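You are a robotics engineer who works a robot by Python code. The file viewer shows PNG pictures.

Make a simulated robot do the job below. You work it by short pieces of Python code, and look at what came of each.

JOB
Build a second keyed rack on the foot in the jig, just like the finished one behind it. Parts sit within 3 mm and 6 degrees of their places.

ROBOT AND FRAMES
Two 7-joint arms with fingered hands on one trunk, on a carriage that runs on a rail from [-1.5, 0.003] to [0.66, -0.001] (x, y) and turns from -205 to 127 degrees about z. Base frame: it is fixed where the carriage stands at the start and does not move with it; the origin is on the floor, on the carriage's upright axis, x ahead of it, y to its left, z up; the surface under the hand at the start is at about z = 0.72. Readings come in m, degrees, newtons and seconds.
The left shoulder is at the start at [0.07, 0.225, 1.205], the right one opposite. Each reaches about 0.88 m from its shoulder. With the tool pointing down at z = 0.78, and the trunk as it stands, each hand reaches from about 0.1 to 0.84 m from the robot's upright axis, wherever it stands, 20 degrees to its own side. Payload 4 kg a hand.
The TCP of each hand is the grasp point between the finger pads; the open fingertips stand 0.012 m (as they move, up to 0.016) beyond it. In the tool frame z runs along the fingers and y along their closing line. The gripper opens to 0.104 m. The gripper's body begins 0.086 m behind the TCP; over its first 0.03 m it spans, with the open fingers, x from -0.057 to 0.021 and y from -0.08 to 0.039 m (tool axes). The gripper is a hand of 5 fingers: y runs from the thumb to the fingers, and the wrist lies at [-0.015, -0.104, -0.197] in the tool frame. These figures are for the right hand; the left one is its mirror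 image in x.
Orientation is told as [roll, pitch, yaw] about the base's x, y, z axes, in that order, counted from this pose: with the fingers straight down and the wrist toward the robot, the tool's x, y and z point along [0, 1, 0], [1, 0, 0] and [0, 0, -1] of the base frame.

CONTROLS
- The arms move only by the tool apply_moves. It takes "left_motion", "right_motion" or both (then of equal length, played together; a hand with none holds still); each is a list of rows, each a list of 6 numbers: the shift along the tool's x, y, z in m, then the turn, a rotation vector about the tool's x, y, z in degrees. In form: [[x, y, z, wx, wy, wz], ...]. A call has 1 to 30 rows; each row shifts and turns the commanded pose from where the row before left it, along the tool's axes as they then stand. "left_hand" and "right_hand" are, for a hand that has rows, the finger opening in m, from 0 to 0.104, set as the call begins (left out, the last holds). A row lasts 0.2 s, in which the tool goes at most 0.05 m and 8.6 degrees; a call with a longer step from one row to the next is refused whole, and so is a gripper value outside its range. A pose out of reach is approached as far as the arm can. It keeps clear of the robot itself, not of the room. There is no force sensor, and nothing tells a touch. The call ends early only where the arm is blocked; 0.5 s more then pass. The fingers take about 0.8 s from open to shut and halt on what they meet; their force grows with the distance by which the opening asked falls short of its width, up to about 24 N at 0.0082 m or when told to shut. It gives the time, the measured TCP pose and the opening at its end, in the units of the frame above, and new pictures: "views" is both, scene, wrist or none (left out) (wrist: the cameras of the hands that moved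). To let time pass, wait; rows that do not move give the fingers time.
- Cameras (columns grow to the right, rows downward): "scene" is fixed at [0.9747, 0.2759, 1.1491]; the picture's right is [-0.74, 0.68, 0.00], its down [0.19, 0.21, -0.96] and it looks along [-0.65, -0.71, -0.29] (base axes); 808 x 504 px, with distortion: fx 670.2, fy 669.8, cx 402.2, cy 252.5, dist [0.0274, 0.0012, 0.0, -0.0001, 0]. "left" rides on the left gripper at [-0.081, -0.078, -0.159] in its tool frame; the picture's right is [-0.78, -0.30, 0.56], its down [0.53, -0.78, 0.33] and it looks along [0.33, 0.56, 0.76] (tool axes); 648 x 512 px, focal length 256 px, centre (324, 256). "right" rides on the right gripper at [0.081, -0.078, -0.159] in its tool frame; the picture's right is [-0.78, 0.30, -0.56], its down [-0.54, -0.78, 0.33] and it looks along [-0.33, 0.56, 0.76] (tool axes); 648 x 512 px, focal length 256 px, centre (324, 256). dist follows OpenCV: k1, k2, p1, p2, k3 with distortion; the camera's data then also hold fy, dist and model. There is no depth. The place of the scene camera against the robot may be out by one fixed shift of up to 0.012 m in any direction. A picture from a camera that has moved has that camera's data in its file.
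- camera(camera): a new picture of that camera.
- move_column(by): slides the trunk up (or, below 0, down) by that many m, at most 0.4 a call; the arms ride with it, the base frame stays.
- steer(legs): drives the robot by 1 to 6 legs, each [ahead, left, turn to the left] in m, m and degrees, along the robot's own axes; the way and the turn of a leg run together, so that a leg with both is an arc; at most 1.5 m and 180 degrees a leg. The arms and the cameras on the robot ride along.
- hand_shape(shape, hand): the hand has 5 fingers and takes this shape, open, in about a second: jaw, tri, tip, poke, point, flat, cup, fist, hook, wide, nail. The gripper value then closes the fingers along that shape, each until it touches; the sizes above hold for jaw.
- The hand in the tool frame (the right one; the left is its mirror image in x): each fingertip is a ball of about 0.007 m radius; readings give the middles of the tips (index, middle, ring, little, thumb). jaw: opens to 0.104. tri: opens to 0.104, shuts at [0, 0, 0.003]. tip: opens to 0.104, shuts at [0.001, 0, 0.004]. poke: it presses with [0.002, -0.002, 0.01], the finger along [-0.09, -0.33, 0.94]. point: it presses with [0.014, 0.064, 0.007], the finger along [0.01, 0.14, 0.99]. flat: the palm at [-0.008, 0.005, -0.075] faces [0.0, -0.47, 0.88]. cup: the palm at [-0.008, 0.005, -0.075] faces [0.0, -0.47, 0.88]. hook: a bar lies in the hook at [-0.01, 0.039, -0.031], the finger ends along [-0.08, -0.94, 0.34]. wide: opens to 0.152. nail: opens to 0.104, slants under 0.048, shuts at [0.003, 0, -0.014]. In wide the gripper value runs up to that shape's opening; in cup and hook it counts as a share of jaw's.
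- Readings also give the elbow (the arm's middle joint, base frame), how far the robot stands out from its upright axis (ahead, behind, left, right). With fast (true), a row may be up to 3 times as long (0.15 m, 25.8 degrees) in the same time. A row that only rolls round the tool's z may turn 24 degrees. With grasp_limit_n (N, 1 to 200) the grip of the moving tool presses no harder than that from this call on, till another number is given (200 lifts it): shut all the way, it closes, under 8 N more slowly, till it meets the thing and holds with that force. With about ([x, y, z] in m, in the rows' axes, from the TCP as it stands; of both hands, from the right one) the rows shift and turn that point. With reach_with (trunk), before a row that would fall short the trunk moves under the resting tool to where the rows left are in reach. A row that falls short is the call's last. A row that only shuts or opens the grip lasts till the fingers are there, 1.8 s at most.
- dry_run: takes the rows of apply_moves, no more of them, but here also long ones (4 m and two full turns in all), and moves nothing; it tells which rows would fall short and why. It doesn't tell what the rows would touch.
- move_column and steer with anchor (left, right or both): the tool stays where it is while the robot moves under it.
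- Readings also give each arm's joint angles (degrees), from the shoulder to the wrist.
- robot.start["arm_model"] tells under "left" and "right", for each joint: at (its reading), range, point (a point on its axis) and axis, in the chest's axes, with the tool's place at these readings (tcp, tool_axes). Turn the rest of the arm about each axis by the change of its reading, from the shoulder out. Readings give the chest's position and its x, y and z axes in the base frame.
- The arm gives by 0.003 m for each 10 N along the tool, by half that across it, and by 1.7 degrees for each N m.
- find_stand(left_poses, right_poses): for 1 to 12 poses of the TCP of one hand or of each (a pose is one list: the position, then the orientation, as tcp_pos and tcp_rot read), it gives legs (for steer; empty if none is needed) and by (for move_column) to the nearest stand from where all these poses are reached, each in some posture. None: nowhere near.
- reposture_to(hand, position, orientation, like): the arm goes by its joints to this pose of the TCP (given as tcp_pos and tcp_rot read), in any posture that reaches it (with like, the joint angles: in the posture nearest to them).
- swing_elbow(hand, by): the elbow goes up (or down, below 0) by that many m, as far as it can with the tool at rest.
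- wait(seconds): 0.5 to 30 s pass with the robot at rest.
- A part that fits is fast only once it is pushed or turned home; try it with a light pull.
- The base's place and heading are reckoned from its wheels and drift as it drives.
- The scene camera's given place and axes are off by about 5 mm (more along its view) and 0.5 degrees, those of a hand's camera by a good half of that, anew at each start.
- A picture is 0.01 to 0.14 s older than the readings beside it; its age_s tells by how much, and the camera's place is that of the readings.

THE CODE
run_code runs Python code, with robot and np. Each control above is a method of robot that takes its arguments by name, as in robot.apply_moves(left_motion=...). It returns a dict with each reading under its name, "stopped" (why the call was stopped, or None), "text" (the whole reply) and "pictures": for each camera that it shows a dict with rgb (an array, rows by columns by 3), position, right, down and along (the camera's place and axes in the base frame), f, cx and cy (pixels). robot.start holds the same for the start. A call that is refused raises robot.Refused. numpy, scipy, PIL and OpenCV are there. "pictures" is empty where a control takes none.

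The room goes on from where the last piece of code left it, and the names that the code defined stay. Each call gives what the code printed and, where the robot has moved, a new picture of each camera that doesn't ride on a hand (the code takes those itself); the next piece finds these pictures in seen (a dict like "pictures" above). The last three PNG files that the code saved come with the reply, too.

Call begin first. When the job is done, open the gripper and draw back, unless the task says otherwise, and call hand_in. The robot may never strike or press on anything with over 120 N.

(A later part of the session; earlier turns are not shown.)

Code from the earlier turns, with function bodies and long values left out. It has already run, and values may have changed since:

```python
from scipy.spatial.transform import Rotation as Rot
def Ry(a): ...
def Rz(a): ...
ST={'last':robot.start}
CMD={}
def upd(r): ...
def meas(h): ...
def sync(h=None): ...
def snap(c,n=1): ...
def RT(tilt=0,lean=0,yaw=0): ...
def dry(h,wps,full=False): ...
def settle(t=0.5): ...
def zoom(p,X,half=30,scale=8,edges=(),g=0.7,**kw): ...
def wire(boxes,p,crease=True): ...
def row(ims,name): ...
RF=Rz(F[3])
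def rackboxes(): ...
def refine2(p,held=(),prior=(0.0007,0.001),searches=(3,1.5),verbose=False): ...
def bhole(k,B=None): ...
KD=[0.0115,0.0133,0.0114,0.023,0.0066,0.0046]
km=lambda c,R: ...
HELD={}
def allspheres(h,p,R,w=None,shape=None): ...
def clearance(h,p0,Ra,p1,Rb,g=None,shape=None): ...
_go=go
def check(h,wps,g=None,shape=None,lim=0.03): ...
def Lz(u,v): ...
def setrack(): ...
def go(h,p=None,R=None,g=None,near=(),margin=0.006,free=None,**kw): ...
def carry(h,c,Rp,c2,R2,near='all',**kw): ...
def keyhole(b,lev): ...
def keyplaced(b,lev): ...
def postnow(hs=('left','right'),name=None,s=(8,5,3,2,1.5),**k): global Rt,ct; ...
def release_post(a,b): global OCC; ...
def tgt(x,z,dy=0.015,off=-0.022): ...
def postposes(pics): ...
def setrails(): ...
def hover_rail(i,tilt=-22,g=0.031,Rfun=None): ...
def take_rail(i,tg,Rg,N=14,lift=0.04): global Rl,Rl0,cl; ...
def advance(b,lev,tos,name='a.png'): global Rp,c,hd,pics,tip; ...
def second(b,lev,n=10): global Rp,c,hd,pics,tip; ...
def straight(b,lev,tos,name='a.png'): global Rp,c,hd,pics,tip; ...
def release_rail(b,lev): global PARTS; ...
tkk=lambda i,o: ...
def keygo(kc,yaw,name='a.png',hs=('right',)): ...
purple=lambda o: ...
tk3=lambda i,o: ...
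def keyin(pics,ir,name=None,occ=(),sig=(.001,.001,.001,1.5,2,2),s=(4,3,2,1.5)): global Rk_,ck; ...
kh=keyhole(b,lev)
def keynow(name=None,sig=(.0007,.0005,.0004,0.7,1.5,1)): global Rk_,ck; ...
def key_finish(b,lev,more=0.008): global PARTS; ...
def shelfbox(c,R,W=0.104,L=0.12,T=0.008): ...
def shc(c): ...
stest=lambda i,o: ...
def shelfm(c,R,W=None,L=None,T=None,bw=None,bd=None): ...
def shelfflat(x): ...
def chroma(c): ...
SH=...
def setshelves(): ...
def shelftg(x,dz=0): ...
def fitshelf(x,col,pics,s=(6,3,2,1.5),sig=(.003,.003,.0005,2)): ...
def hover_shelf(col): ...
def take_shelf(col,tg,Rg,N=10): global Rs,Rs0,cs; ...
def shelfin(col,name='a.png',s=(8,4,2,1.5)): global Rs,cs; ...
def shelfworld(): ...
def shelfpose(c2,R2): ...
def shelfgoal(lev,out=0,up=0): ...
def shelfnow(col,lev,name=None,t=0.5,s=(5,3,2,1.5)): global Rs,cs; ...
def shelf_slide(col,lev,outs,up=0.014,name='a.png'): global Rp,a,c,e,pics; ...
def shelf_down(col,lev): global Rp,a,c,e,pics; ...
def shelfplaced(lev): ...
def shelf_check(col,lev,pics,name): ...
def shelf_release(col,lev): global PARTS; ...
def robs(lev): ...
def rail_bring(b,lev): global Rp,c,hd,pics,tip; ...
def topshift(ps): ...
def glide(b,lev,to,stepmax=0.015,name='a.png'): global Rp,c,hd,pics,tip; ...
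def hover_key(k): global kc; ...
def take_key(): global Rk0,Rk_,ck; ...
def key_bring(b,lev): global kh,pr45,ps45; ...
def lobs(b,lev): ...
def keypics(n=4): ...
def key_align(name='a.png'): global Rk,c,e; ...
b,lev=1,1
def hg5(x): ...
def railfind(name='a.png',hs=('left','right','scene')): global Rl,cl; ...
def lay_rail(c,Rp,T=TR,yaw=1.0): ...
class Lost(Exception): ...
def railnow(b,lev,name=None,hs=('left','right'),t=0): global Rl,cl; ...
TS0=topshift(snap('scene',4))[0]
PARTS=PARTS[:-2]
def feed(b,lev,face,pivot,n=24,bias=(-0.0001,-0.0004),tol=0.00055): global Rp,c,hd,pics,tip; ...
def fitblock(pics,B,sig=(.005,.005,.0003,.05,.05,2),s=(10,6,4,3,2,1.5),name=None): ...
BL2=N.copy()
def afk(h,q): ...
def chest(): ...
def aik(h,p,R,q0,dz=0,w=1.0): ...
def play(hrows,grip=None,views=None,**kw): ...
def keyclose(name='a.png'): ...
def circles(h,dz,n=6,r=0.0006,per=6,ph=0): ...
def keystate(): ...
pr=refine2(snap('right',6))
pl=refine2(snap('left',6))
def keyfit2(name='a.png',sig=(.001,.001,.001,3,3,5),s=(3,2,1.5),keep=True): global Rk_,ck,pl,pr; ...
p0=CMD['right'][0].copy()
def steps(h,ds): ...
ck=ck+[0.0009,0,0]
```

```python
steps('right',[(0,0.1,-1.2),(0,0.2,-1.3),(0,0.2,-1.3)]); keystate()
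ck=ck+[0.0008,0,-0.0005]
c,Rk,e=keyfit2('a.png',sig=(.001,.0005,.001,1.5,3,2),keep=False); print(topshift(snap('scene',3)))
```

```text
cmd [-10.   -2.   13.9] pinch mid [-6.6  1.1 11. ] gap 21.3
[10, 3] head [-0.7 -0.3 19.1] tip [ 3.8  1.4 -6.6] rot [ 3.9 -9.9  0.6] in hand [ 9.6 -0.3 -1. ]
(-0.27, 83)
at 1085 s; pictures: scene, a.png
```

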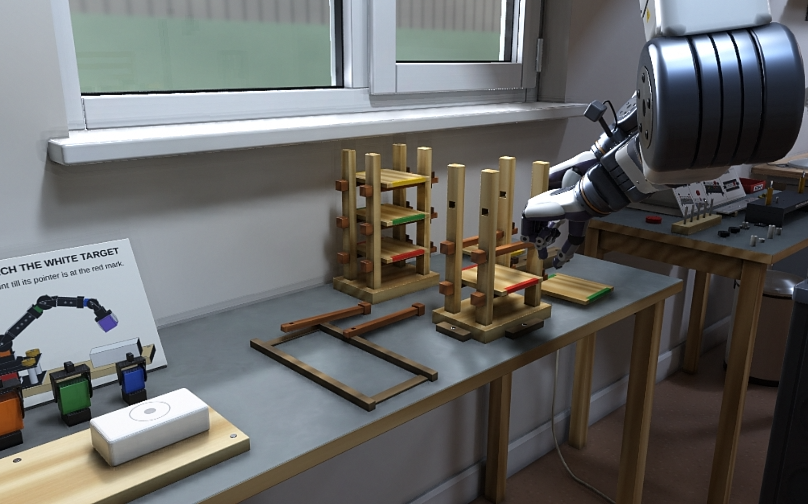

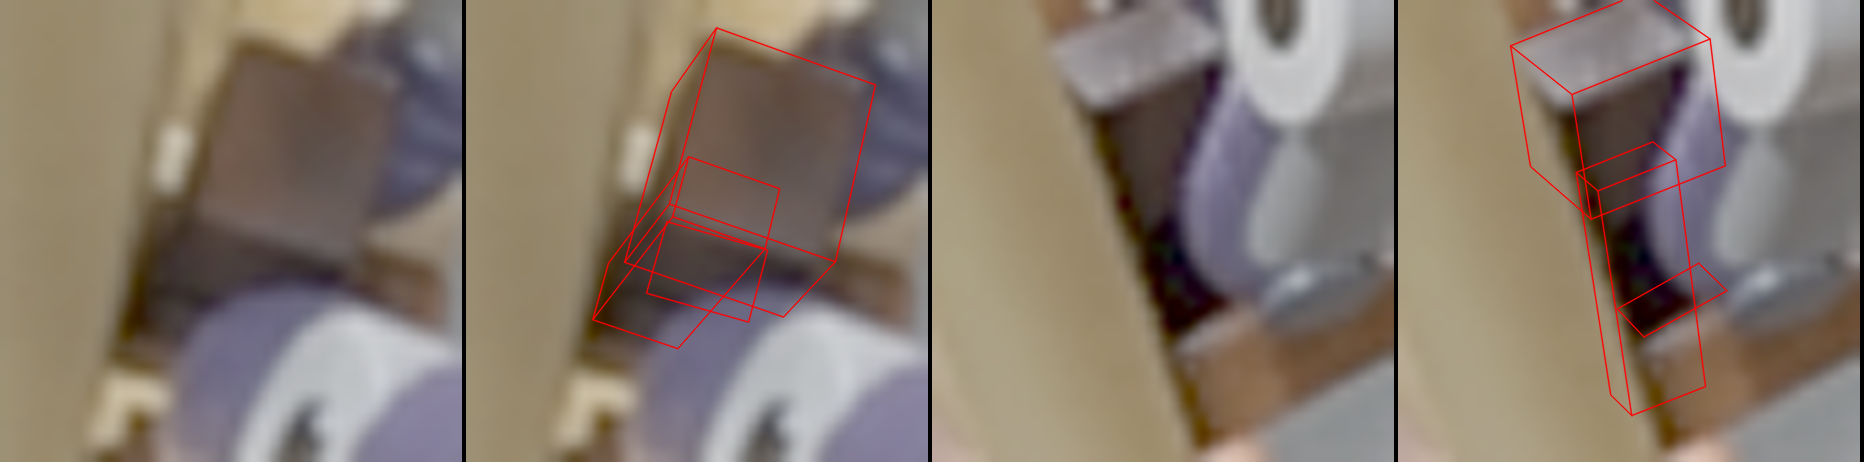

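```python
_go('right',g=0.022,hold=4,quiet=True)
_go('right',CMD['right'][0]+[-0.012,0,0.004],step=0.005,quiet=True)
_go('right',CMD['right'][0]+[-0.014,0,0.012],step=0.01,quiet=True)
def keyhome(name='a.png'):
    global pl,pr
    pl=refine2(snap('left',4)); pr=refine2(snap('right',4)); kc=kh+[0,0,KD[2]/2]
    row([zoom(pl,kh,26,9,wire(km(kc,RF)[0],pl),g=0.5),zoom(pl,kh,26,9,g=0.5),zoom(pr,kh,26,9,wire(km(kc,RF)[0],pr),g=0.5),zoom(pr,kh,26,9,g=0.5)],name)
keyhome()
```

```text
at 1089 s; pictures: scene, a.png
```

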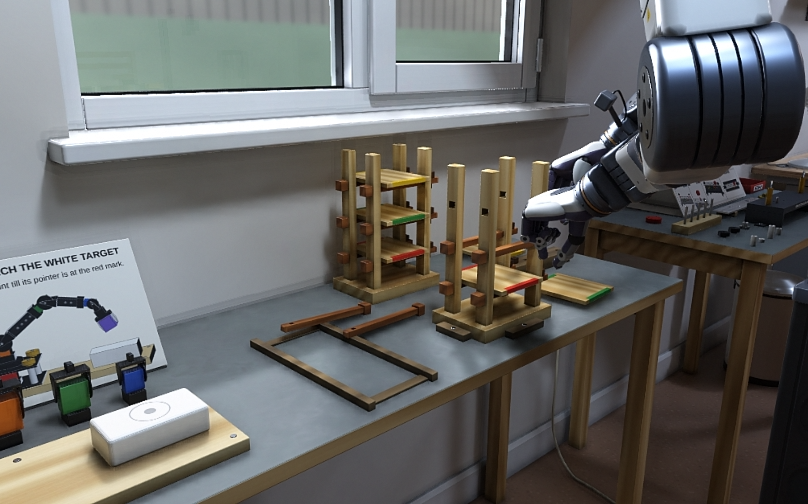

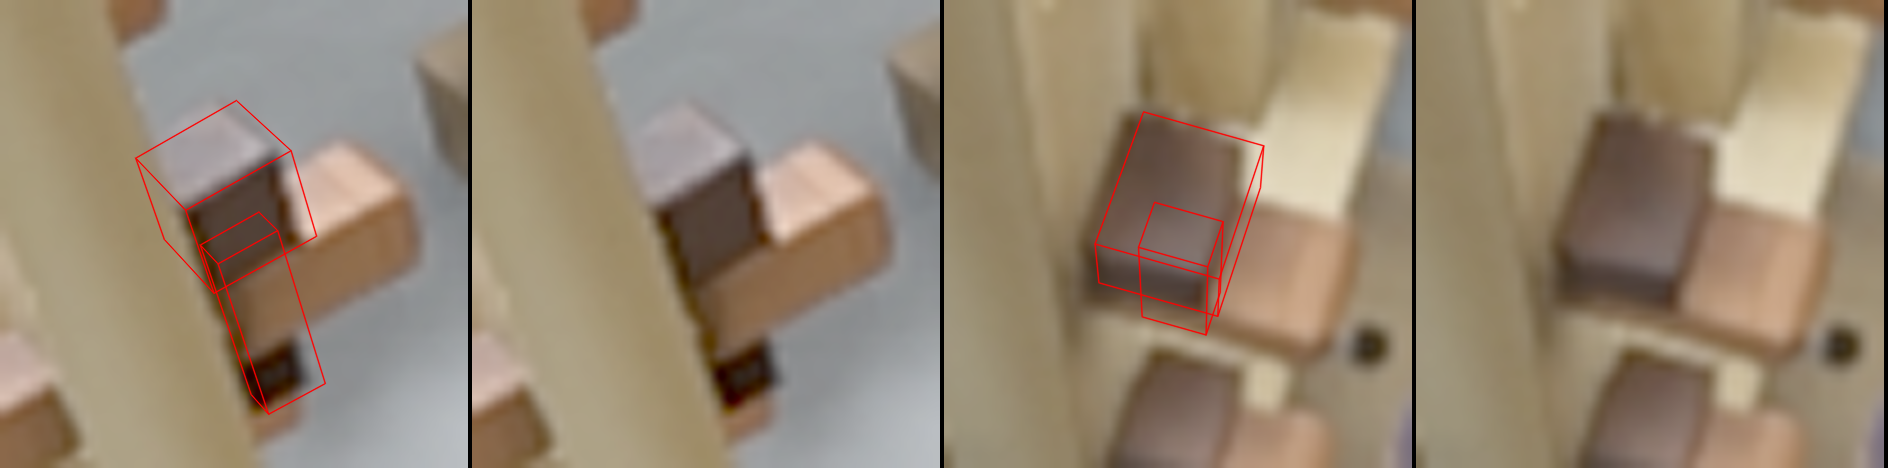

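```python
PARTS+=keyplaced(b,lev); setrack()
go('right',CMD['right'][0]+[-0.04,0.0,0.01],quiet=True)
print(SH)
```

```text
{'g': array([-0.0476, -0.3862,  0.7365,  3.94  ]), 'y': array([-0.1306, -0.6516,  0.7368, -0.2166])}
at 1090 s; pictures: scene
```

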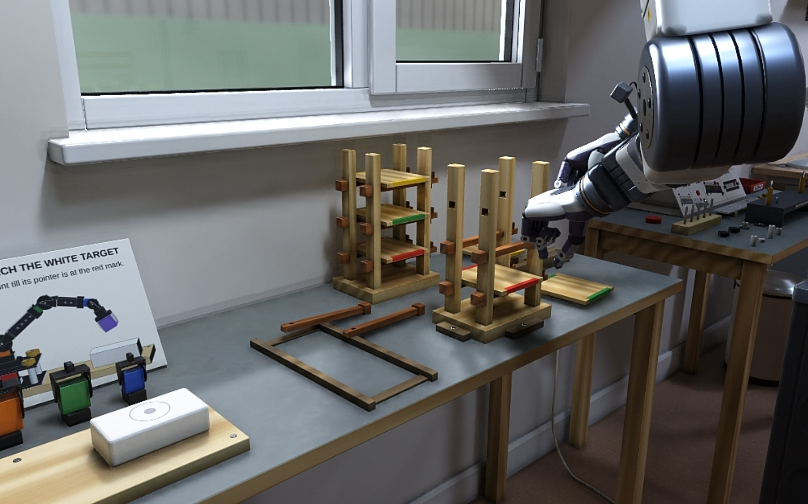

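```python
tg,Rg=shelftg(SH['g']); print(tg,np.round(Rg,2))
q=np.array(ST['last']['right_joint angles']); print(q)
off=tg-np.array([*SH['g'][:2],SH['g'][2]-0.004]); Rsh=Rz(-SH['g'][3])@Rg
poses={'gpick':(tg,Rg),'ypick':shelftg(SH['y']),'s1out':(shelfgoal(1,0.144,0.018)+off,Rsh),'s1':(shelfgoal(1)+off,Rsh),'s2out':(shelfgoal(2,0.144,0.018)+off,Rsh),'s2':(shelfgoal(2)+off,Rsh),
 'kpick':(bhole(4,BL2)+[0,0,0.011],RT(33)),'k2b':(keyhole(-1,2)+[0,0,0.03],RT(33)),'k2f':(keyhole(1,2)+[0,0,0.03],RT(33)),'obs2':robs(2)}
qf=q+[0,0,0,0,-180,-2*q[5],180]
for nm,(p,R) in poses.items():
    for dz in (-0.108,0):
        for q0 in (q,qf):
            q1,m,er,el=aik('right',p,R,q0,dz); print(nm,dz,np.round(q1),'m',round(m,1),'e',round(er,2),np.round(el,2))
```

```text
[-0.0316 -0.3851  0.7297] [[ 1.    0.07  0.  ]
 [ 0.07 -1.    0.  ]
 [ 0.    0.   -1.  ]]
[  60.    51.  -128.7  114.1  156.3   45.8  -33.9]
gpick -0.108 [ 33.  48. -94. 104. 171.  54. -86.] m -6.5 e 0.04 [-0.31 -0.19  1.1 ]
gpick -0.108 [ 12.  46. -67. 104.  -9. -51.  76.] m 39.7 e 0.0 [-0.3  -0.12  1.07]
gpick 0 [ 16.  36. -78.  79. 159.  39. -88.] m 4.6 e 0.01 [-0.25 -0.15  1.14]
gpick 0 [ 15.  36. -75.  79. -21. -39.  90.] m 59.0 e 0.0 [-0.25 -0.14  1.14]
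ypick -0.108 [  75.   13. -163.   50.  177.   10.  -19.] m -16.4 e 0.38 [-0.14 -0.38  1.2 ]
ypick -0.108 [ 47.  29. -79.  50.  36. -27.  47.] m 47.9 e 0.0 [-0.22 -0.29  1.1 ]
ypick 0 [  46.    7. -131.    7.  153.   -2.  -23.] m 4.9 e 16.62 [-0.09 -0.3   1.17]
ypick 0 [  47.    6. -148.    7.   18.    2.  129.] m -0.7 e 16.6 [-0.09 -0.3   1.17]
s1out -0.108 [ -22.    5.  -56.  127.  136.   84. -135.] m 17.5 e 0.0 [-0.07  0.05  0.99]
s1out -0.108 [  70.   -3. -131.  127.   26. -104.  143.] m 11.5 e 0.0 [-0.03 -0.38  1.18]
s1out 0 [ -22.    8.  -53.  109.  137.   68. -122.] m 27.2 e 0.0 [-0.09  0.05  1.1 ]
s1out 0 [-11.  14. -64. 109. -38. -76.  68.] m 34.9 e 0.0 [-0.13 -0.01  1.09]
s1 -0.108 [  -7.   -5.  -39.  112.  151.   79. -146.] m 13.5 e 0.0 [-0.02 -0.04  0.97]
s1 -0.108 [  63.   15. -112.  112.   18.  -87.  111.] m 27.5 e 0.0 [-0.14 -0.36  1.15]
s1 0 [  -8.   -3.  -38.   94.  149.   61. -137.] m 15.4 e 0.0 [-0.03 -0.04  1.08]
s1 0 [ 23.  16. -78.  94. -11. -75.  81.] m 39.1 e 0.0 [-0.14 -0.2   1.11]
s2out -0.108 [ -22.   -1.  -59.  135.  133.   93. -145.] m 9.0 e 0.0 [-0.04  0.05  0.99]
s2out -0.108 [  84.   -8. -126.  135.   41. -103.  151.] m 9.0 e 0.0 [-0.   -0.4   1.26]
s2out 0 [ -22.    6.  -55.  121.  137.   78. -130.] m 23.4 e 0.0 [-0.08  0.05  1.1 ]
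s2out 0 [  58.    4. -128.  121.   14. -103.  132.] m 11.5 e 0.0 [-0.08 -0.35  1.23]
s2 -0.108 [  -2.   -7.  -42.  120.  151.   91. -150.] m 13.0 e 0.0 [-0.01 -0.07  0.97]
s2 -0.108 [  79.   12. -116.  120.   32.  -88.  119.] m 24.3 e 0.0 [-0.12 -0.4   1.24]
s2 0 [  -8.   -4.  -38.  106.  150.   72. -143.] m 14.0 e 0.0 [-0.03 -0.04  1.08]
s2 0 [  50.   17. -104.  106.    9.  -85.  102.] m 29.6 e 0.0 [-0.15 -0.32  1.2 ]
kpick -0.108 [ 48.  49. -99.  76. 112.   4.   4.] m 47.7 e 0.0 [-0.31 -0.24  1.15]
kpick -0.108 [ 28.  47. -67.  76.  77. -11.  22.] m 67.6 e 0.0 [-0.3  -0.19  1.1 ]
kpick 0 [ 18.  24. -37.  44. 108. -23. -42.] m 42.5 e 0.0 [-0.19 -0.18  1.12]
kpick 0 [ 32.  32. -80.  44.   2.  14. 100.] m 42.5 e 0.0 [-0.23 -0.23  1.16]
k2b -0.108 [ 103.   34. -150.  128.  169.   45.  -14.] m -5.2 e 0.03 [-0.25 -0.35  1.35]
k2b -0.108 [ 41.  55. -76. 128.  18. -49.  96.] m 15.9 e 0.0 [-0.33 -0.21  1.15]
k2b 0 [  77.   38. -137.  113.  160.   43.  -21.] m 3.7 e 0.01 [-0.27 -0.33  1.34]
k2b 0 [ 23.  47. -68. 113.   8. -37.  90.] m 31.2 e 0.0 [-0.3  -0.17  1.19]
k2f -0.108 [  94.   42. -145.  138.  168.   56.  -25.] m -3.9 e 0.02 [-0.29 -0.33  1.31]
k2f -0.108 [ 39.  59. -83. 138.   5. -53. 106.] m 5.9 e 0.0 [-0.35 -0.19  1.16]
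k2f 0 [  66.   45. -131.  121.  157.   50.  -31.] m 6.9 e 0.0 [-0.3  -0.29  1.3 ]
k2f 0 [ 14.  51. -68. 121.  -4. -40.  97.] m 22.6 e 0.0 [-0.32 -0.13  1.2 ]
obs2 -0.108 [ -28.   13.  -41.  144.  147.   76. -112.] m -0.1 e 0.0 [-0.13  0.08  1.01]
obs2 -0.108 [-24.  18. -44. 144. -32. -80.  74.] m -0.1 e 0.0 [-0.15  0.06  1.  ]
obs2 0 [-24.  23. -45. 126. 145.  63. -91.] m 17.5 e 0.0 [-0.18  0.05  1.12]
obs2 0 [-16.  30. -55. 126. -34. -69.  99.] m 17.5 e 0.0 [-0.22  0.    1.12]
at 1090 s; pictures: none, as the robot has not moved
```

```python
go('left',(0.38,-0.27,0.89),RT(-20),quiet=True); go('left',(0.42,-0.40,0.88),RT(-38),quiet=True)
P=np.array([-0.15,-0.36,1.05]); Rq=RT(30)
check('right',[(P,Rq)]); dry('right',[(P,Rq)])
go('right',P,Rq)
q=np.array(ST['last']['right_joint angles']); qf,m,er,el=aik('right',P,Rq,[20,50,-70,120,0,-45,95]); print(q,np.round(qf),m,er)
cp,cR=chest()
for k in np.linspace(0,1,9):
    p,R,el=afk('right',q+(qf-q)*k); p=cp+cR@p; R=cR@R; cl_=clearance('right',p,R,p,R)
    print(np.round(p,2),np.round(cp+cR@el,2),min((round(v[0],3),k_) for k_,v in cl_.items()))
```

```text
[-0.15 -0.36  1.05] {}
right hand would fall short: row 1 (row 1: joint 3, 5 at its end (1 is at the shoulder); short by 0.043 m and 1.0 degrees; another posture of the arm reaches the last pose; with reach_with the robot looks for a place from which the rows are in reach)
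STOPPED out of reach
time_s: 1095.0
left_tcp_pos: [0.42, -0.3992, 0.879]
left_tcp_rot: [-37.9, 0.0, -90.0]
left_grip_width: 0.0116
left_shape: tip
left_fingertips: [[-0.0009, 0.0128, 0.0038], [0.0088, -0.0045, -0.0469], [0.0251, -0.0073, -0.0564], [0.0362, -0.0085, -0.0622], [0.0, -0.014, 0.0026]]
left_joint angles: [4.3, 62.2, -56.0, 93.3, 5.7, 3.2, 92.4]
left_elbow: [0.6778, -0.0998, 1.2466]
right_tcp_pos: [-0.1178, -0.3596, 1.0185]
right_tcp_rot: [29.7, 0.3, -91.0]
right_grip_width: 0.0219
right_shape: tip
right_fingertips: [[0.0003, 0.0186, 0.0038], [-0.0085, -0.0024, -0.047], [-0.0248, -0.0072, -0.0562], [-0.0355, -0.0078, -0.0623], [0.0002, -0.0196, 0.0027]]
right_joint angles: [84.9, 86.4, -137.7, 124.8, 163.5, 15.0, -53.8]
right_elbow: [-0.4038, -0.1002, 1.3993]
right hand out of reach, approached as far as the arm can: row 5 (row 5: joint 3, 5 at its end (1 is at the shoulder); short by 0.007 m and 0.0 degrees)
right joints allow a turn about the tool's z of: [0.0, 0.0]
trunk travel left (down, up): [-0.911, 0.029]
robot x, y, heading: [0.166, -0.0007, -90.4]
stands out: [0.438, 0.228, 0.72, 1.882]
chest position: [0.1618, -0.0006, 1.4186]
chest axes: [[-0.0112, -0.9999, -0.0002], [0.9999, -0.0112, 0.0], [0.0, -0.0002, 1.0]]
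right at [-0.1178 -0.3596  1.0185] [29.7, 0.3, -91.0] err mm [ 32.2   0.4 -31.5] deg [ 0.3  0.3 -1. ] w 0.0219
[  84.9   86.4 -137.7  124.8  163.5   15.   -53.8] [ 30.  95. -77. 125.   6.  -7. 104.] 19.084091611517977 0.00016481408662929014
[-0.12 -0.36  1.02] [-0.4 -0.1  1.4] (np.float64(0.201), 'rack')
[-0.11 -0.37  1.04] [-0.4  -0.09  1.4 ] (np.float64(0.193), 'rack')
[-0.1  -0.37  1.05] [-0.4  -0.09  1.4 ] (np.float64(0.187), 'rack')
[-0.09 -0.36  1.06] [-0.4  -0.08  1.4 ] (np.float64(0.185), 'rack')
[-0.1  -0.35  1.06] [-0.4  -0.07  1.4 ] (np.float64(0.186), 'rack')
[-0.1  -0.35  1.05] [-0.4  -0.07  1.41] (np.float64(0.192), 'rack')
[-0.12 -0.34  1.05] [-0.4  -0.07  1.41] (np.float64(0.203), 'rack')
[-0.13 -0.35  1.05] [-0.4  -0.06  1.42] (np.float64(0.219), 'rack')
[-0.15 -0.36  1.05] [-0.4  -0.06  1.43] (np.float64(0.238), 'rack')
at 1095 s; pictures: scene
```

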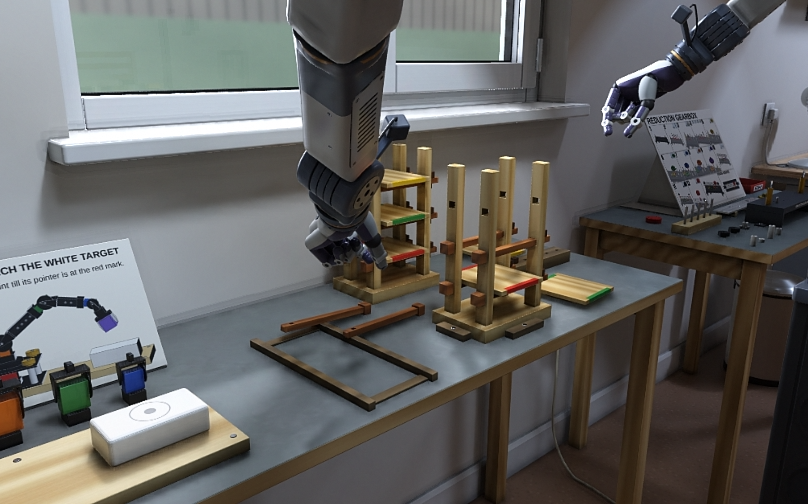

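```python
def rpy(R): return list(Rot.from_matrix(R@np.array([[0,1,0],[1,0,0],[0,0,-1.]]).T).as_euler('xyz',degrees=True))
print(rpy(meas('right')[1]),ST['last']['right_tcp_rot'])
P=np.array([-0.11,-0.35,1.0]); Rq=RT(25)
qf,m,er,el=aik('right',P,Rq,[20,70,-70,120,0,-25,95]); print(np.round(qf),m,er)
r=upd(robot.reposture_to(hand='right',position=list(P),orientation=rpy(Rq),like=[float(v) for v in qf])); print(r['text']); settle(); sync('right')
```

```text
[np.float64(29.70000000000001), np.float64(0.30000000000000676), np.float64(-91.00000000000004)] [29.7, 0.3, -91.0]
[ 12.  84. -64. 126.  -4. -21. 106.] 17.946359152611294 0.00017697464286335743
time_s: 1099.3
left_tcp_pos: [0.4201, -0.3991, 0.8793]
left_tcp_rot: [-37.9, -0.1, -90.0]
left_grip_width: 0.0116
left_shape: tip
left_fingertips: [[-0.0009, 0.0128, 0.0038], [0.0088, -0.0045, -0.0469], [0.0251, -0.0073, -0.0564], [0.0362, -0.0085, -0.0622], [0.0, -0.014, 0.0026]]
left_joint angles: [4.3, 62.5, -56.0, 93.8, 5.8, 3.0, 92.5]
left_elbow: [0.6803, -0.1023, 1.245]
right_tcp_pos: [-0.1102, -0.3503, 1.0]
right_tcp_rot: [25.1, 0.1, -90.0]
right_grip_width: 0.0219
right_shape: tip
right_fingertips: [[0.0003, 0.0186, 0.0038], [-0.0085, -0.0024, -0.047], [-0.0248, -0.0072, -0.0562], [-0.0355, -0.0078, -0.0623], [0.0002, -0.0196, 0.0027]]
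right_joint angles: [17.0, 84.6, -69.7, 126.2, -4.0, -21.0, 106.3]
right_elbow: [-0.4037, -0.0852, 1.3703]
trunk travel left (down, up): [-0.914, 0.026]
robot x, y, heading: [0.166, -0.0007, -90.4]
stands out: [0.438, 0.228, 0.72, 1.882]
chest position: [0.162, 0.0013, 1.416]
chest axes: [[-0.0113, -0.9999, 0.0], [0.9999, -0.0113, 0.0], [0.0, 0.0, 1.0]]
at 1100 s; pictures: scene
```

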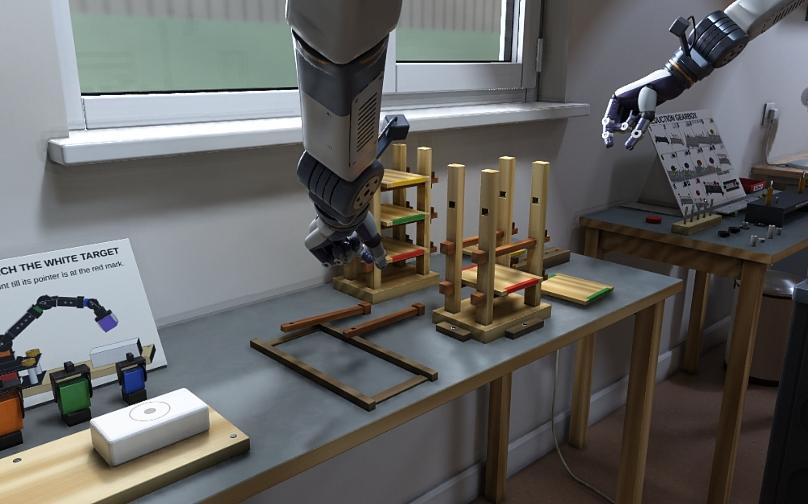

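```python
go('right',(-0.03,-0.33,0.86),RT(10,0,0),quiet=True); settle()
p=refine2(snap('right',4)); print('dcorr',np.round(p.get('dcorr',np.zeros(6))*[1000,1000,1000,1,1,1],2))
go('right',(-0.04,-0.38,0.86),RT(0,0,3),quiet=True)
r=upd(robot.hand_shape(shape='wide',hand='right'))
tg,Rg,good=hover_shelf('g'); print(good,SH['g'],ST['last']['right_joint angles'])
```

```text
dcorr [-0.24  0.77 -0.9   0.   -0.   -0.  ]
g [-0.0485 -0.3854  0.7359  3.8674] [253]
g [-0.0473 -0.3855  0.7361  3.7151] [226]
cam-cmd [-0.5  0.5  0.8] [[0.0056, 0.075, -0.0061], [-0.0112, 0.076, -0.0065], [-0.0286, 0.076, -0.0093], [-0.0427, 0.0708, -0.0298], [0.0002, -0.0765, -0.0077]]
[-0.031 -0.385  0.729] {'table': (np.float64(7.4), 1.0, 0), 'shelves': (np.float64(6.8), 1.0, 20)}
every row is in reach
True [-0.0473 -0.3855  0.7361  3.7151] [17.2, 39.1, -78.6, 84.9, -17.7, -42.1, 89.9]
at 1107 s; pictures: scene, a.png
```

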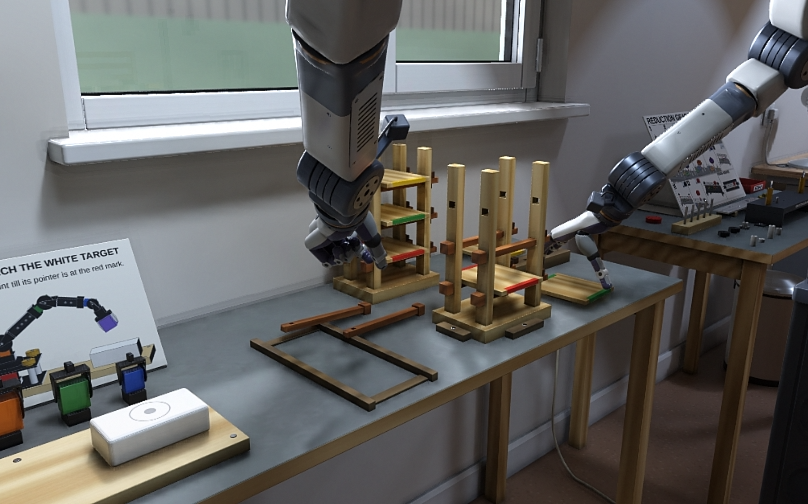

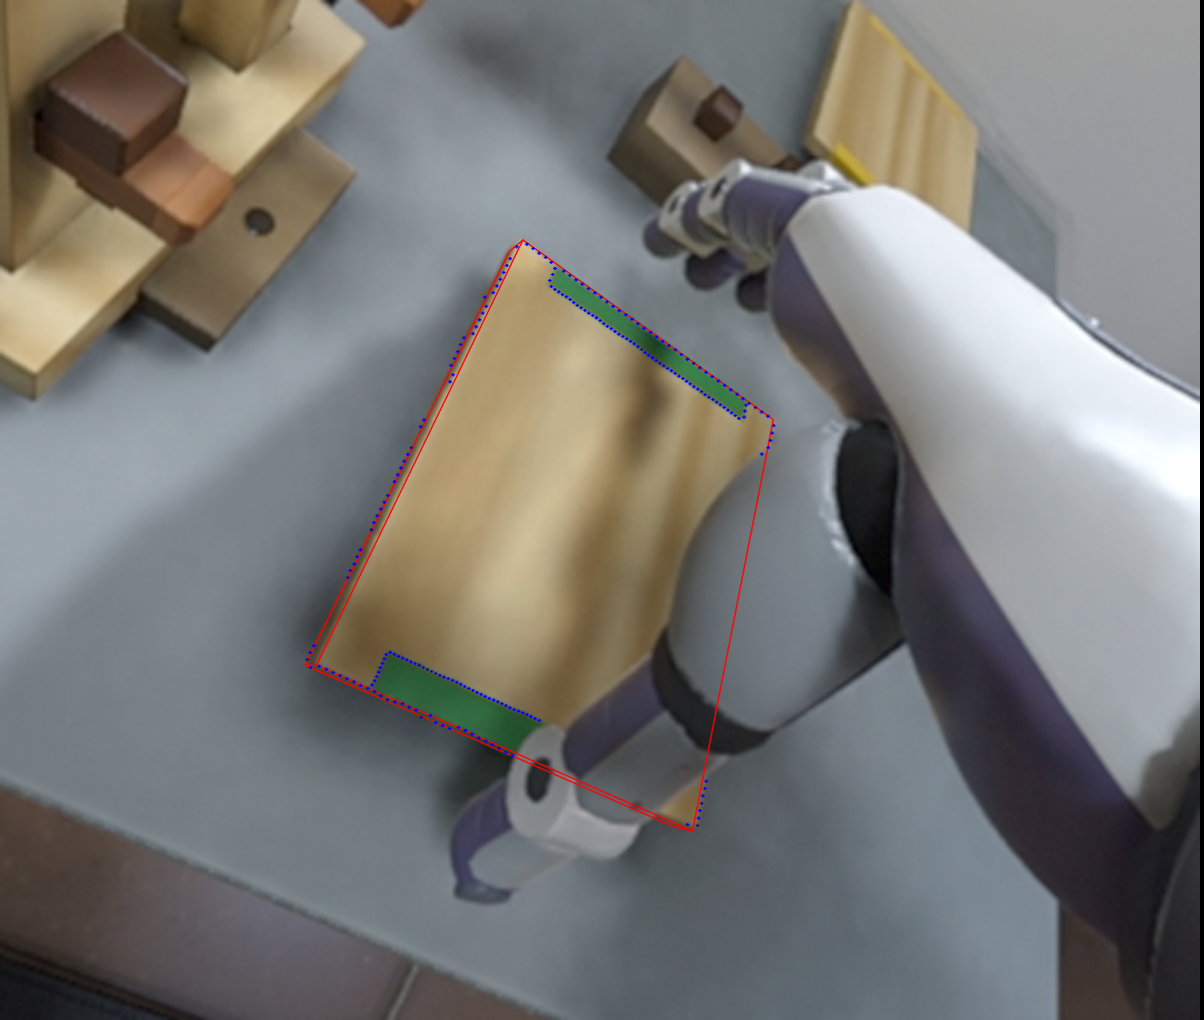

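```python
ok=take_shelf('g',tg,Rg); print(ok)
if ok:
    p=shelfin('g')
    col,lev='g',1
    c,Rp=shelfworld()
    W=[shelfpose(np.array([-0.04,-0.255,0.83]),RF),shelfpose(np.array([-0.02,-0.255,shelfgoal(lev,0.144,0.018)[2]]),RF),shelfpose(shelfgoal(lev,0.144,0.018),RF)]
    check('right',W); dry('right',W)
```

```text
creep ok cmd [-0.031  -0.3847  0.7289] meas [-0.0312 -0.3853  0.7299] [0.1, -0.2, -86.4] lag mm [-0.   1.  -0.1  0.3  0.1  1. ]
right at [-0.0298 -0.3837  0.7305] [0.1, -0.3, -86.5] err mm [1.2 1.  1.6] deg [-0.3 -0.1 -0.2] w 0.1137
[[0.0069, 0.0647, 0.0003], [-0.0108, 0.0631, 0.0005], [-0.0275, 0.0644, -0.0025], [-0.0432, 0.0539, -0.0166], [0.0008, -0.0668, -0.0034]]
in hand [-16.5   1.1  -1.1]
right at [-0.0319 -0.3844  0.7696] [0.0, -0.2, -86.5] err mm [-0.9  0.3  0.7] deg [-0.2 -0.  -0.2] w 0.1119
True
in hand [-16.2  -1.3  -1.5] [1.94 3.16 0.74] 0.1109 [[0.0059, 0.0637, 0.0003], [-0.0115, 0.0644, 0.002], [-0.028, 0.065, -0.0029], [-0.0432, 0.0539, -0.0166], [0.001, -0.0671, -0.0017]]
[-0.024 -0.257  0.829] {}
[-0.004 -0.257  0.881] {}
[ 0.176 -0.257  0.881] {'rack': (np.float64(21.1), 0.52, 1)}
every row is in reach
at 1116 s; pictures: scene, a.png
```

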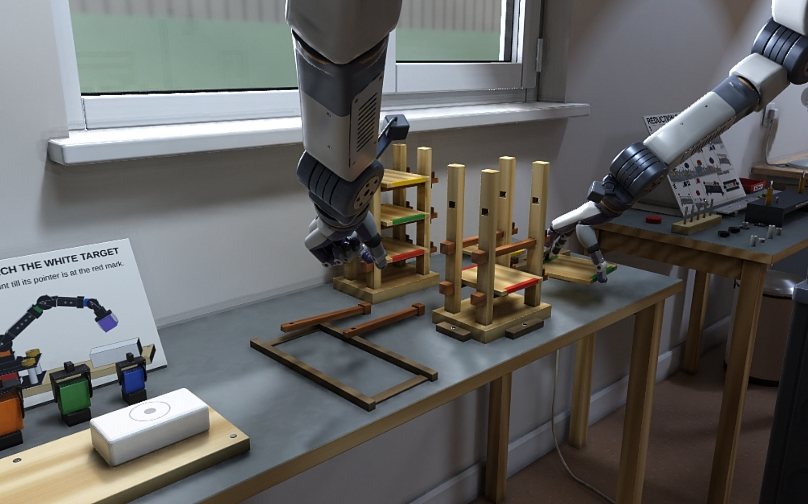

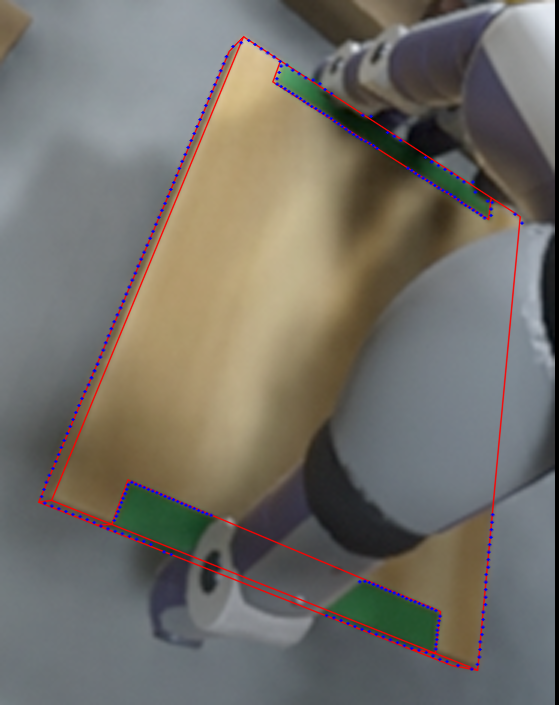

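```python
for p_,R_ in W: go('right',p_,R_,step=0.025,quiet=True)
c,Rp,e,a,pics=shelfnow(col,lev,'a.png')
W2=[shelfpose(shelfgoal(lev,o,0.014),RF) for o in (0.11,0.07,0.03,0)]+[shelfpose(shelfgoal(lev,0,0),RF)]
H=HELD['right']; HELD['right']=None; check('right',W2); HELD['right']=H; dry('right',W2); print(ST['last']['right_joint angles'],ST['last']['right_fingertips'],cs)
```

```text
[139, 8, 38] shelf-goal [  0.7 143.4  16.3] rot [ 0.36  1.31 -0.25] dc [0.5, 0.8, 0.1]
[ 0.177 -0.291  0.878] {'rack': (np.float64(12.8), 1.0, 18), 'rail': (np.float64(15.5), 1.0, 5)}
[ 0.177 -0.331  0.878] {'rack': (np.float64(6.8), 1.0, 34), 'rail': (np.float64(14.7), 0.17, 5)}
[ 0.176 -0.371  0.878] {'rack': (np.float64(4.7), 0.83, 35), 'rail': (np.float64(14.7), 1.0, 5)}
[ 0.176 -0.401  0.878] {'rack': (np.float64(4.7), 0.0, 35), 'rail': (np.float64(14.7), 0.0, 5)}
[ 0.176 -0.401  0.864] {'rack': (np.float64(6.7), 0.0, 34), 'rail': (np.float64(13.5), 1.0, 20)}
every row is in reach
[3.7, 20.2, -80.9, 109.3, -32.2, -81.9, 86.0] [[0.0055, 0.0638, 0.0011], [-0.0115, 0.0644, 0.002], [-0.0264, 0.0646, -0.0022], [-0.0432, 0.0539, -0.0166], [0.001, -0.0671, -0.0017]] [-0.0168 -0.0017 -0.0009]
at 1122 s; pictures: scene, a.png
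```

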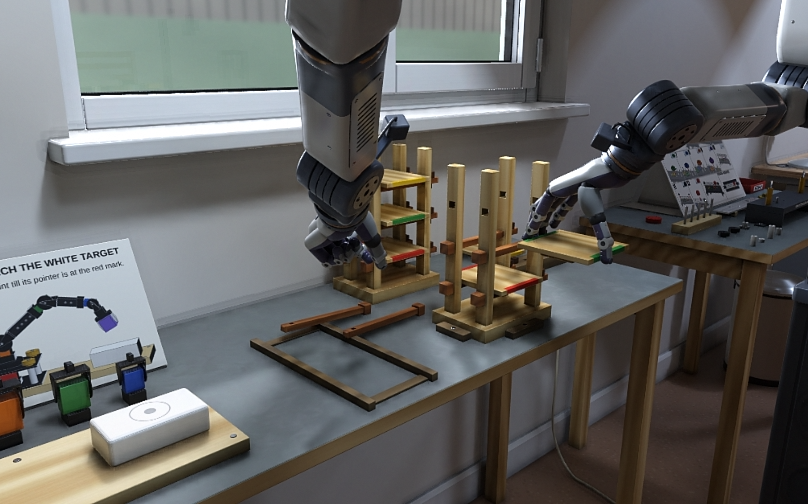

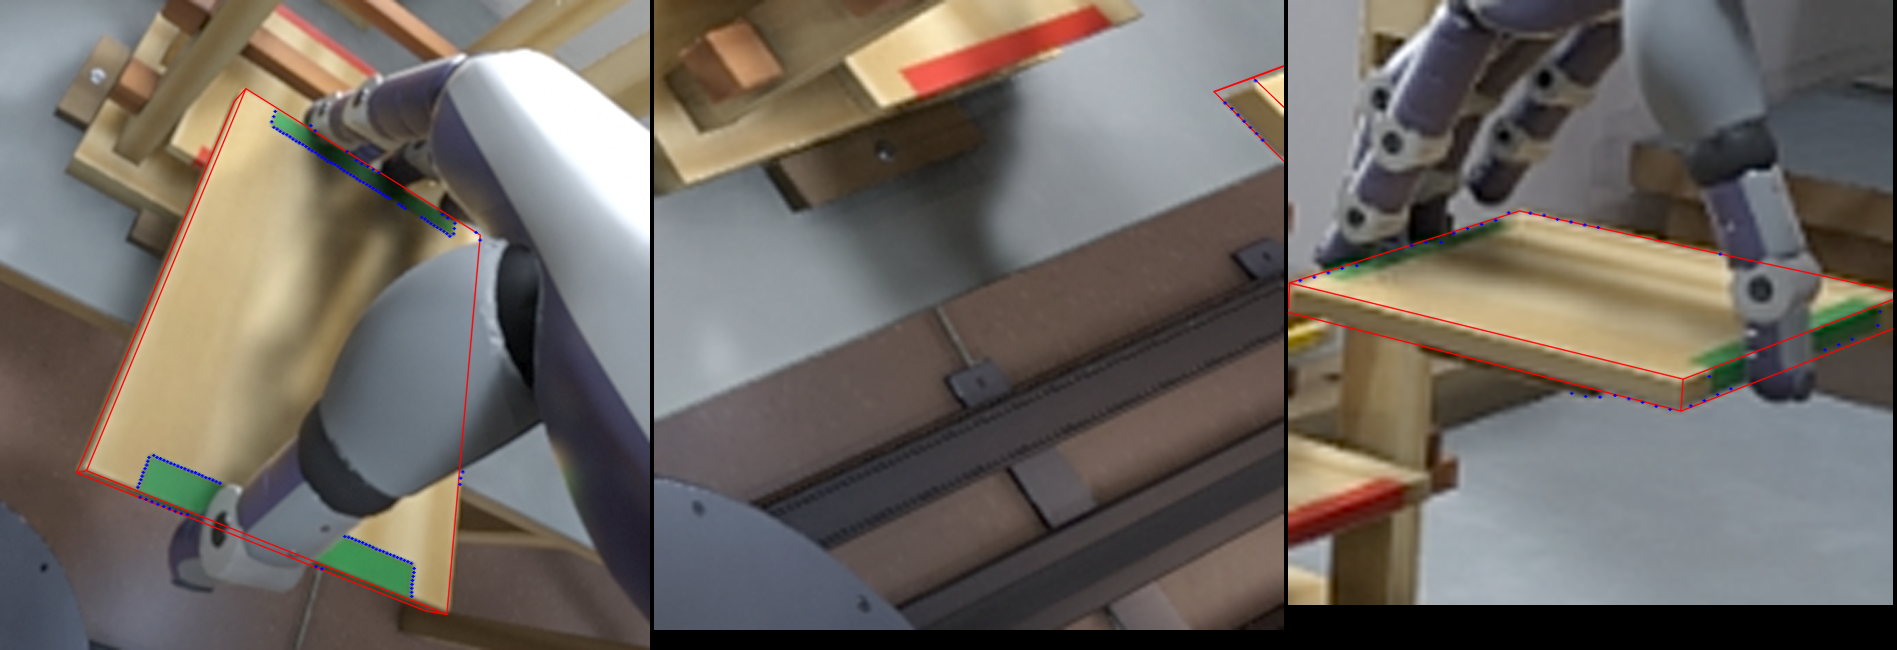

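```python
p_,R_=shelfpose(shelfgoal(lev,0.03,0.014),RF); X=allspheres('right',p_,R_,ST['last']['right_grip_width'],None)
print(np.round(X[[18,33,34,35,36]],4)); print(np.round((X[[18,33,34,35,36],:3]-p_)@R_,4)); print([np.round(q[0],3) for q in rackboxes()],rackboxes()[0][2],rpy(R_))
for a_ in (0,1.5,3):
    H=HELD['right']; HELD['right']=None; print(a_); check('right',[shelfpose(shelfgoal(lev,o,0.014),Ry(a_)@RF) for o in (0.11,0)]); HELD['right']=H
```

```text
[[ 0.125  -0.4239  0.9308  0.0095]
 [ 0.1497 -0.3226  1.002   0.019 ]
 [ 0.1272 -0.3915  0.9574  0.015 ]
 [ 0.1263 -0.3688  0.9713  0.016 ]
 [ 0.1296 -0.3451  0.9854  0.017 ]]
[[-0.046   0.056  -0.054 ]
 [-0.0166 -0.042  -0.128 ]
 [-0.042   0.025  -0.082 ]
 [-0.042   0.003  -0.097 ]
 [-0.0378 -0.02   -0.112 ]]
[array([ 0.221, -0.434,  0.854]), array([ 0.097, -0.433,  0.854]), array([ 0.221, -0.366,  0.854]), array([ 0.098, -0.365,  0.854])] [0.1298 0.0109 0.0079] [np.float64(4.924522441857278), np.float64(-2.9010277942709135), np.float64(-90.99747693978361)]
0
[ 0.177 -0.291  0.878] {'rack': (np.float64(12.8), 1.0, 18), 'rail': (np.float64(15.5), 1.0, 5)}
[ 0.176 -0.401  0.878] {'rack': (np.float64(4.7), 0.72, 35), 'rail': (np.float64(14.7), 0.11, 5)}
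1.5
[ 0.177 -0.291  0.878] {'rack': (np.float64(14.0), 1.0, 18), 'rail': (np.float64(15.4), 1.0, 5)}
[ 0.176 -0.401  0.878] {'rack': (np.float64(7.1), 0.72, 35), 'rail': (np.float64(14.5), 0.11, 5)}
3
[ 0.177 -0.291  0.877] {'rack': (np.float64(15.3), 1.0, 18), 'rail': (np.float64(15.3), 1.0, 5)}
[ 0.176 -0.401  0.877] {'rack': (np.float64(9.6), 0.72, 35), 'rail': (np.float64(14.4), 0.11, 5)}
at 1122 s; pictures: none, as the robot has not moved
```

```python
def shelf_slide(col,lev,outs,up=0.014,name='a.png',roll=0):
    global c,Rp,e,a,pics
    RG=Ry(roll)@RF
    for o in outs:
        carry('right',c,Rp,shelfgoal(lev,o,up),RG,step=0.008,quiet=True)
        c,Rp,e,a,pics=shelfnow(col,lev,name if o==outs[-1] else None,t=0)
        for k in range(2):
            if abs(e[0])+0.06*abs(np.radians(a[2]))<0.0012: break
            carry('right',c,Rp,shelfgoal(lev,o,up),RG,step=0.008,quiet=True); c,Rp,e,a,pics=shelfnow(col,lev,name if o==outs[-1] else None,t=0)
        dc=max(np.abs(q.get('dcorr',np.zeros(6))[:3]).max() for q in pics); ts=np.nan_to_num(topshift(pics[2])[0]-TS0)
        if abs(e[1]-o)>0.0025 or abs(e[0])+0.06*abs(np.radians(a[2]))>0.0016 or dc>0.003 or abs(ts)>1.2 or ST['last']['stopped']: print('STOP',o,ts); return False
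    return True
print(shelf_slide(col,lev,[0.120,0.110,0.098,0.07],up=0.015,roll=1.5))
```

```text
[149, 45, 28] shelf-goal [ -0.6 121.7  15.4] rot [ 0.31  1.56 -0.27] dc [1.1, 0.9, 0.1]
[147, 47, 27] shelf-goal [ -0.8 109.8  15.4] rot [0.38 1.84 0.33] dc [0.7, 0.8, 0.1]
[154, 45, 24] shelf-goal [ 0.6 97.5 14.9] rot [-0.55 -1.17 -0.4 ] dc [0.8, 0.7, 0.1]
[193, 27, 17] shelf-goal [ 0.3 70.3 14.4] rot [ 0.02  1.63 -0.08] dc [0.3, 0.6, 0.1]
True
at 1126 s; pictures: scene, a.png
```

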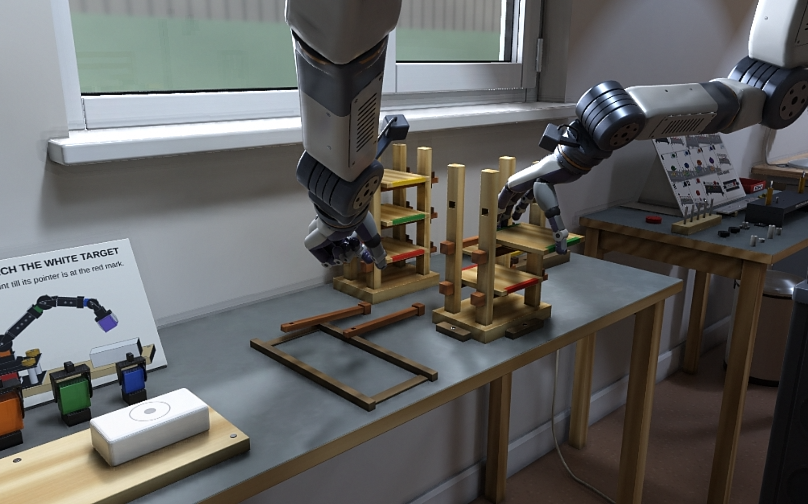

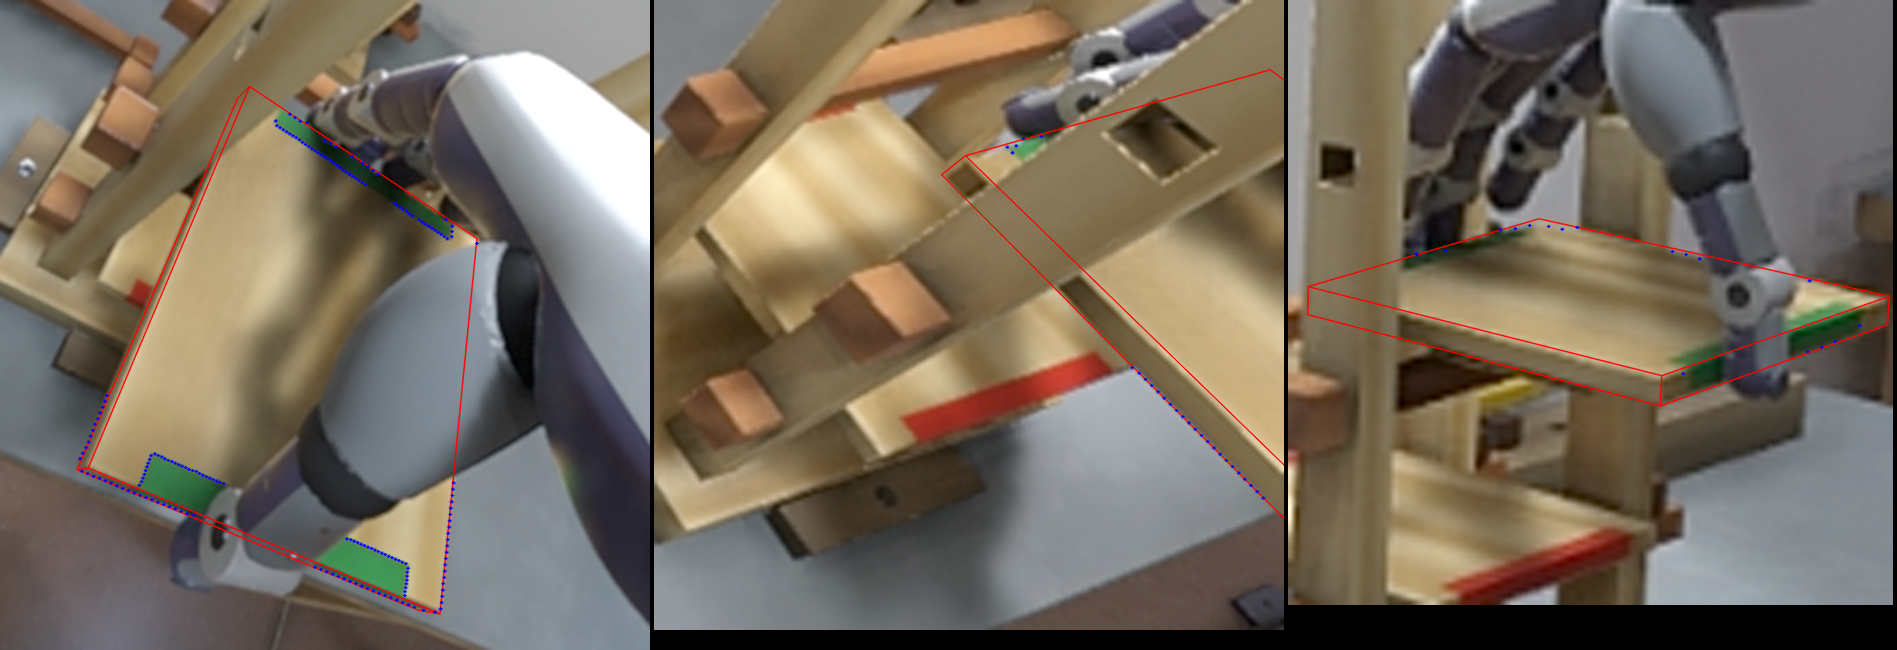

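```python
print(ST['last']['right_tcp_rot'],cs)
print(shelf_slide(col,lev,[0.055,0.042,0.03,0.014,0.0],up=0.014,roll=0.5)); print(ST['last']['right_tcp_rot'],ST['last']['right_joint angles'])
```

```text
[1.2, -2.8, -90.7] [-0.0164 -0.0011 -0.0008]
[178, 52, 24] shelf-goal [-1.1 54.5 14.8] rot [0.06 2.36 0.52] dc [0.6, 0.8, 0.1]
[181, 55, 23] shelf-goal [ 0.3 55.3 14.3] rot [-0.09  1.37  0.35] dc [0.4, 0.8, 0.1]
[173, 76, 32] shelf-goal [-0.2 42.2 13.7] rot [ 0.36  0.67 -0.72] dc [0.4, 0.5, 0.1]
[150, 81, 32] shelf-goal [-0.8 29.6 13.7] rot [-0.1   0.54 -0.09] dc [0.7, 0.6, 0.1]
[128, 72, 17] shelf-goal [-0.3 13.5 13.4] rot [-0.13  0.79  0.47] dc [0.4, 0.6, 0.1]
[110, 67, 13] shelf-goal [ 0.   1.3 14.7] rot [-0.02  0.15  0.31] dc [2.1, 0.6, 0.1]
True
[5.3, -3.1, -91.1] [17.0, 17.6, -72.1, 98.4, -16.6, -71.5, 80.0]
at 1131 s; pictures: scene, a.png
```

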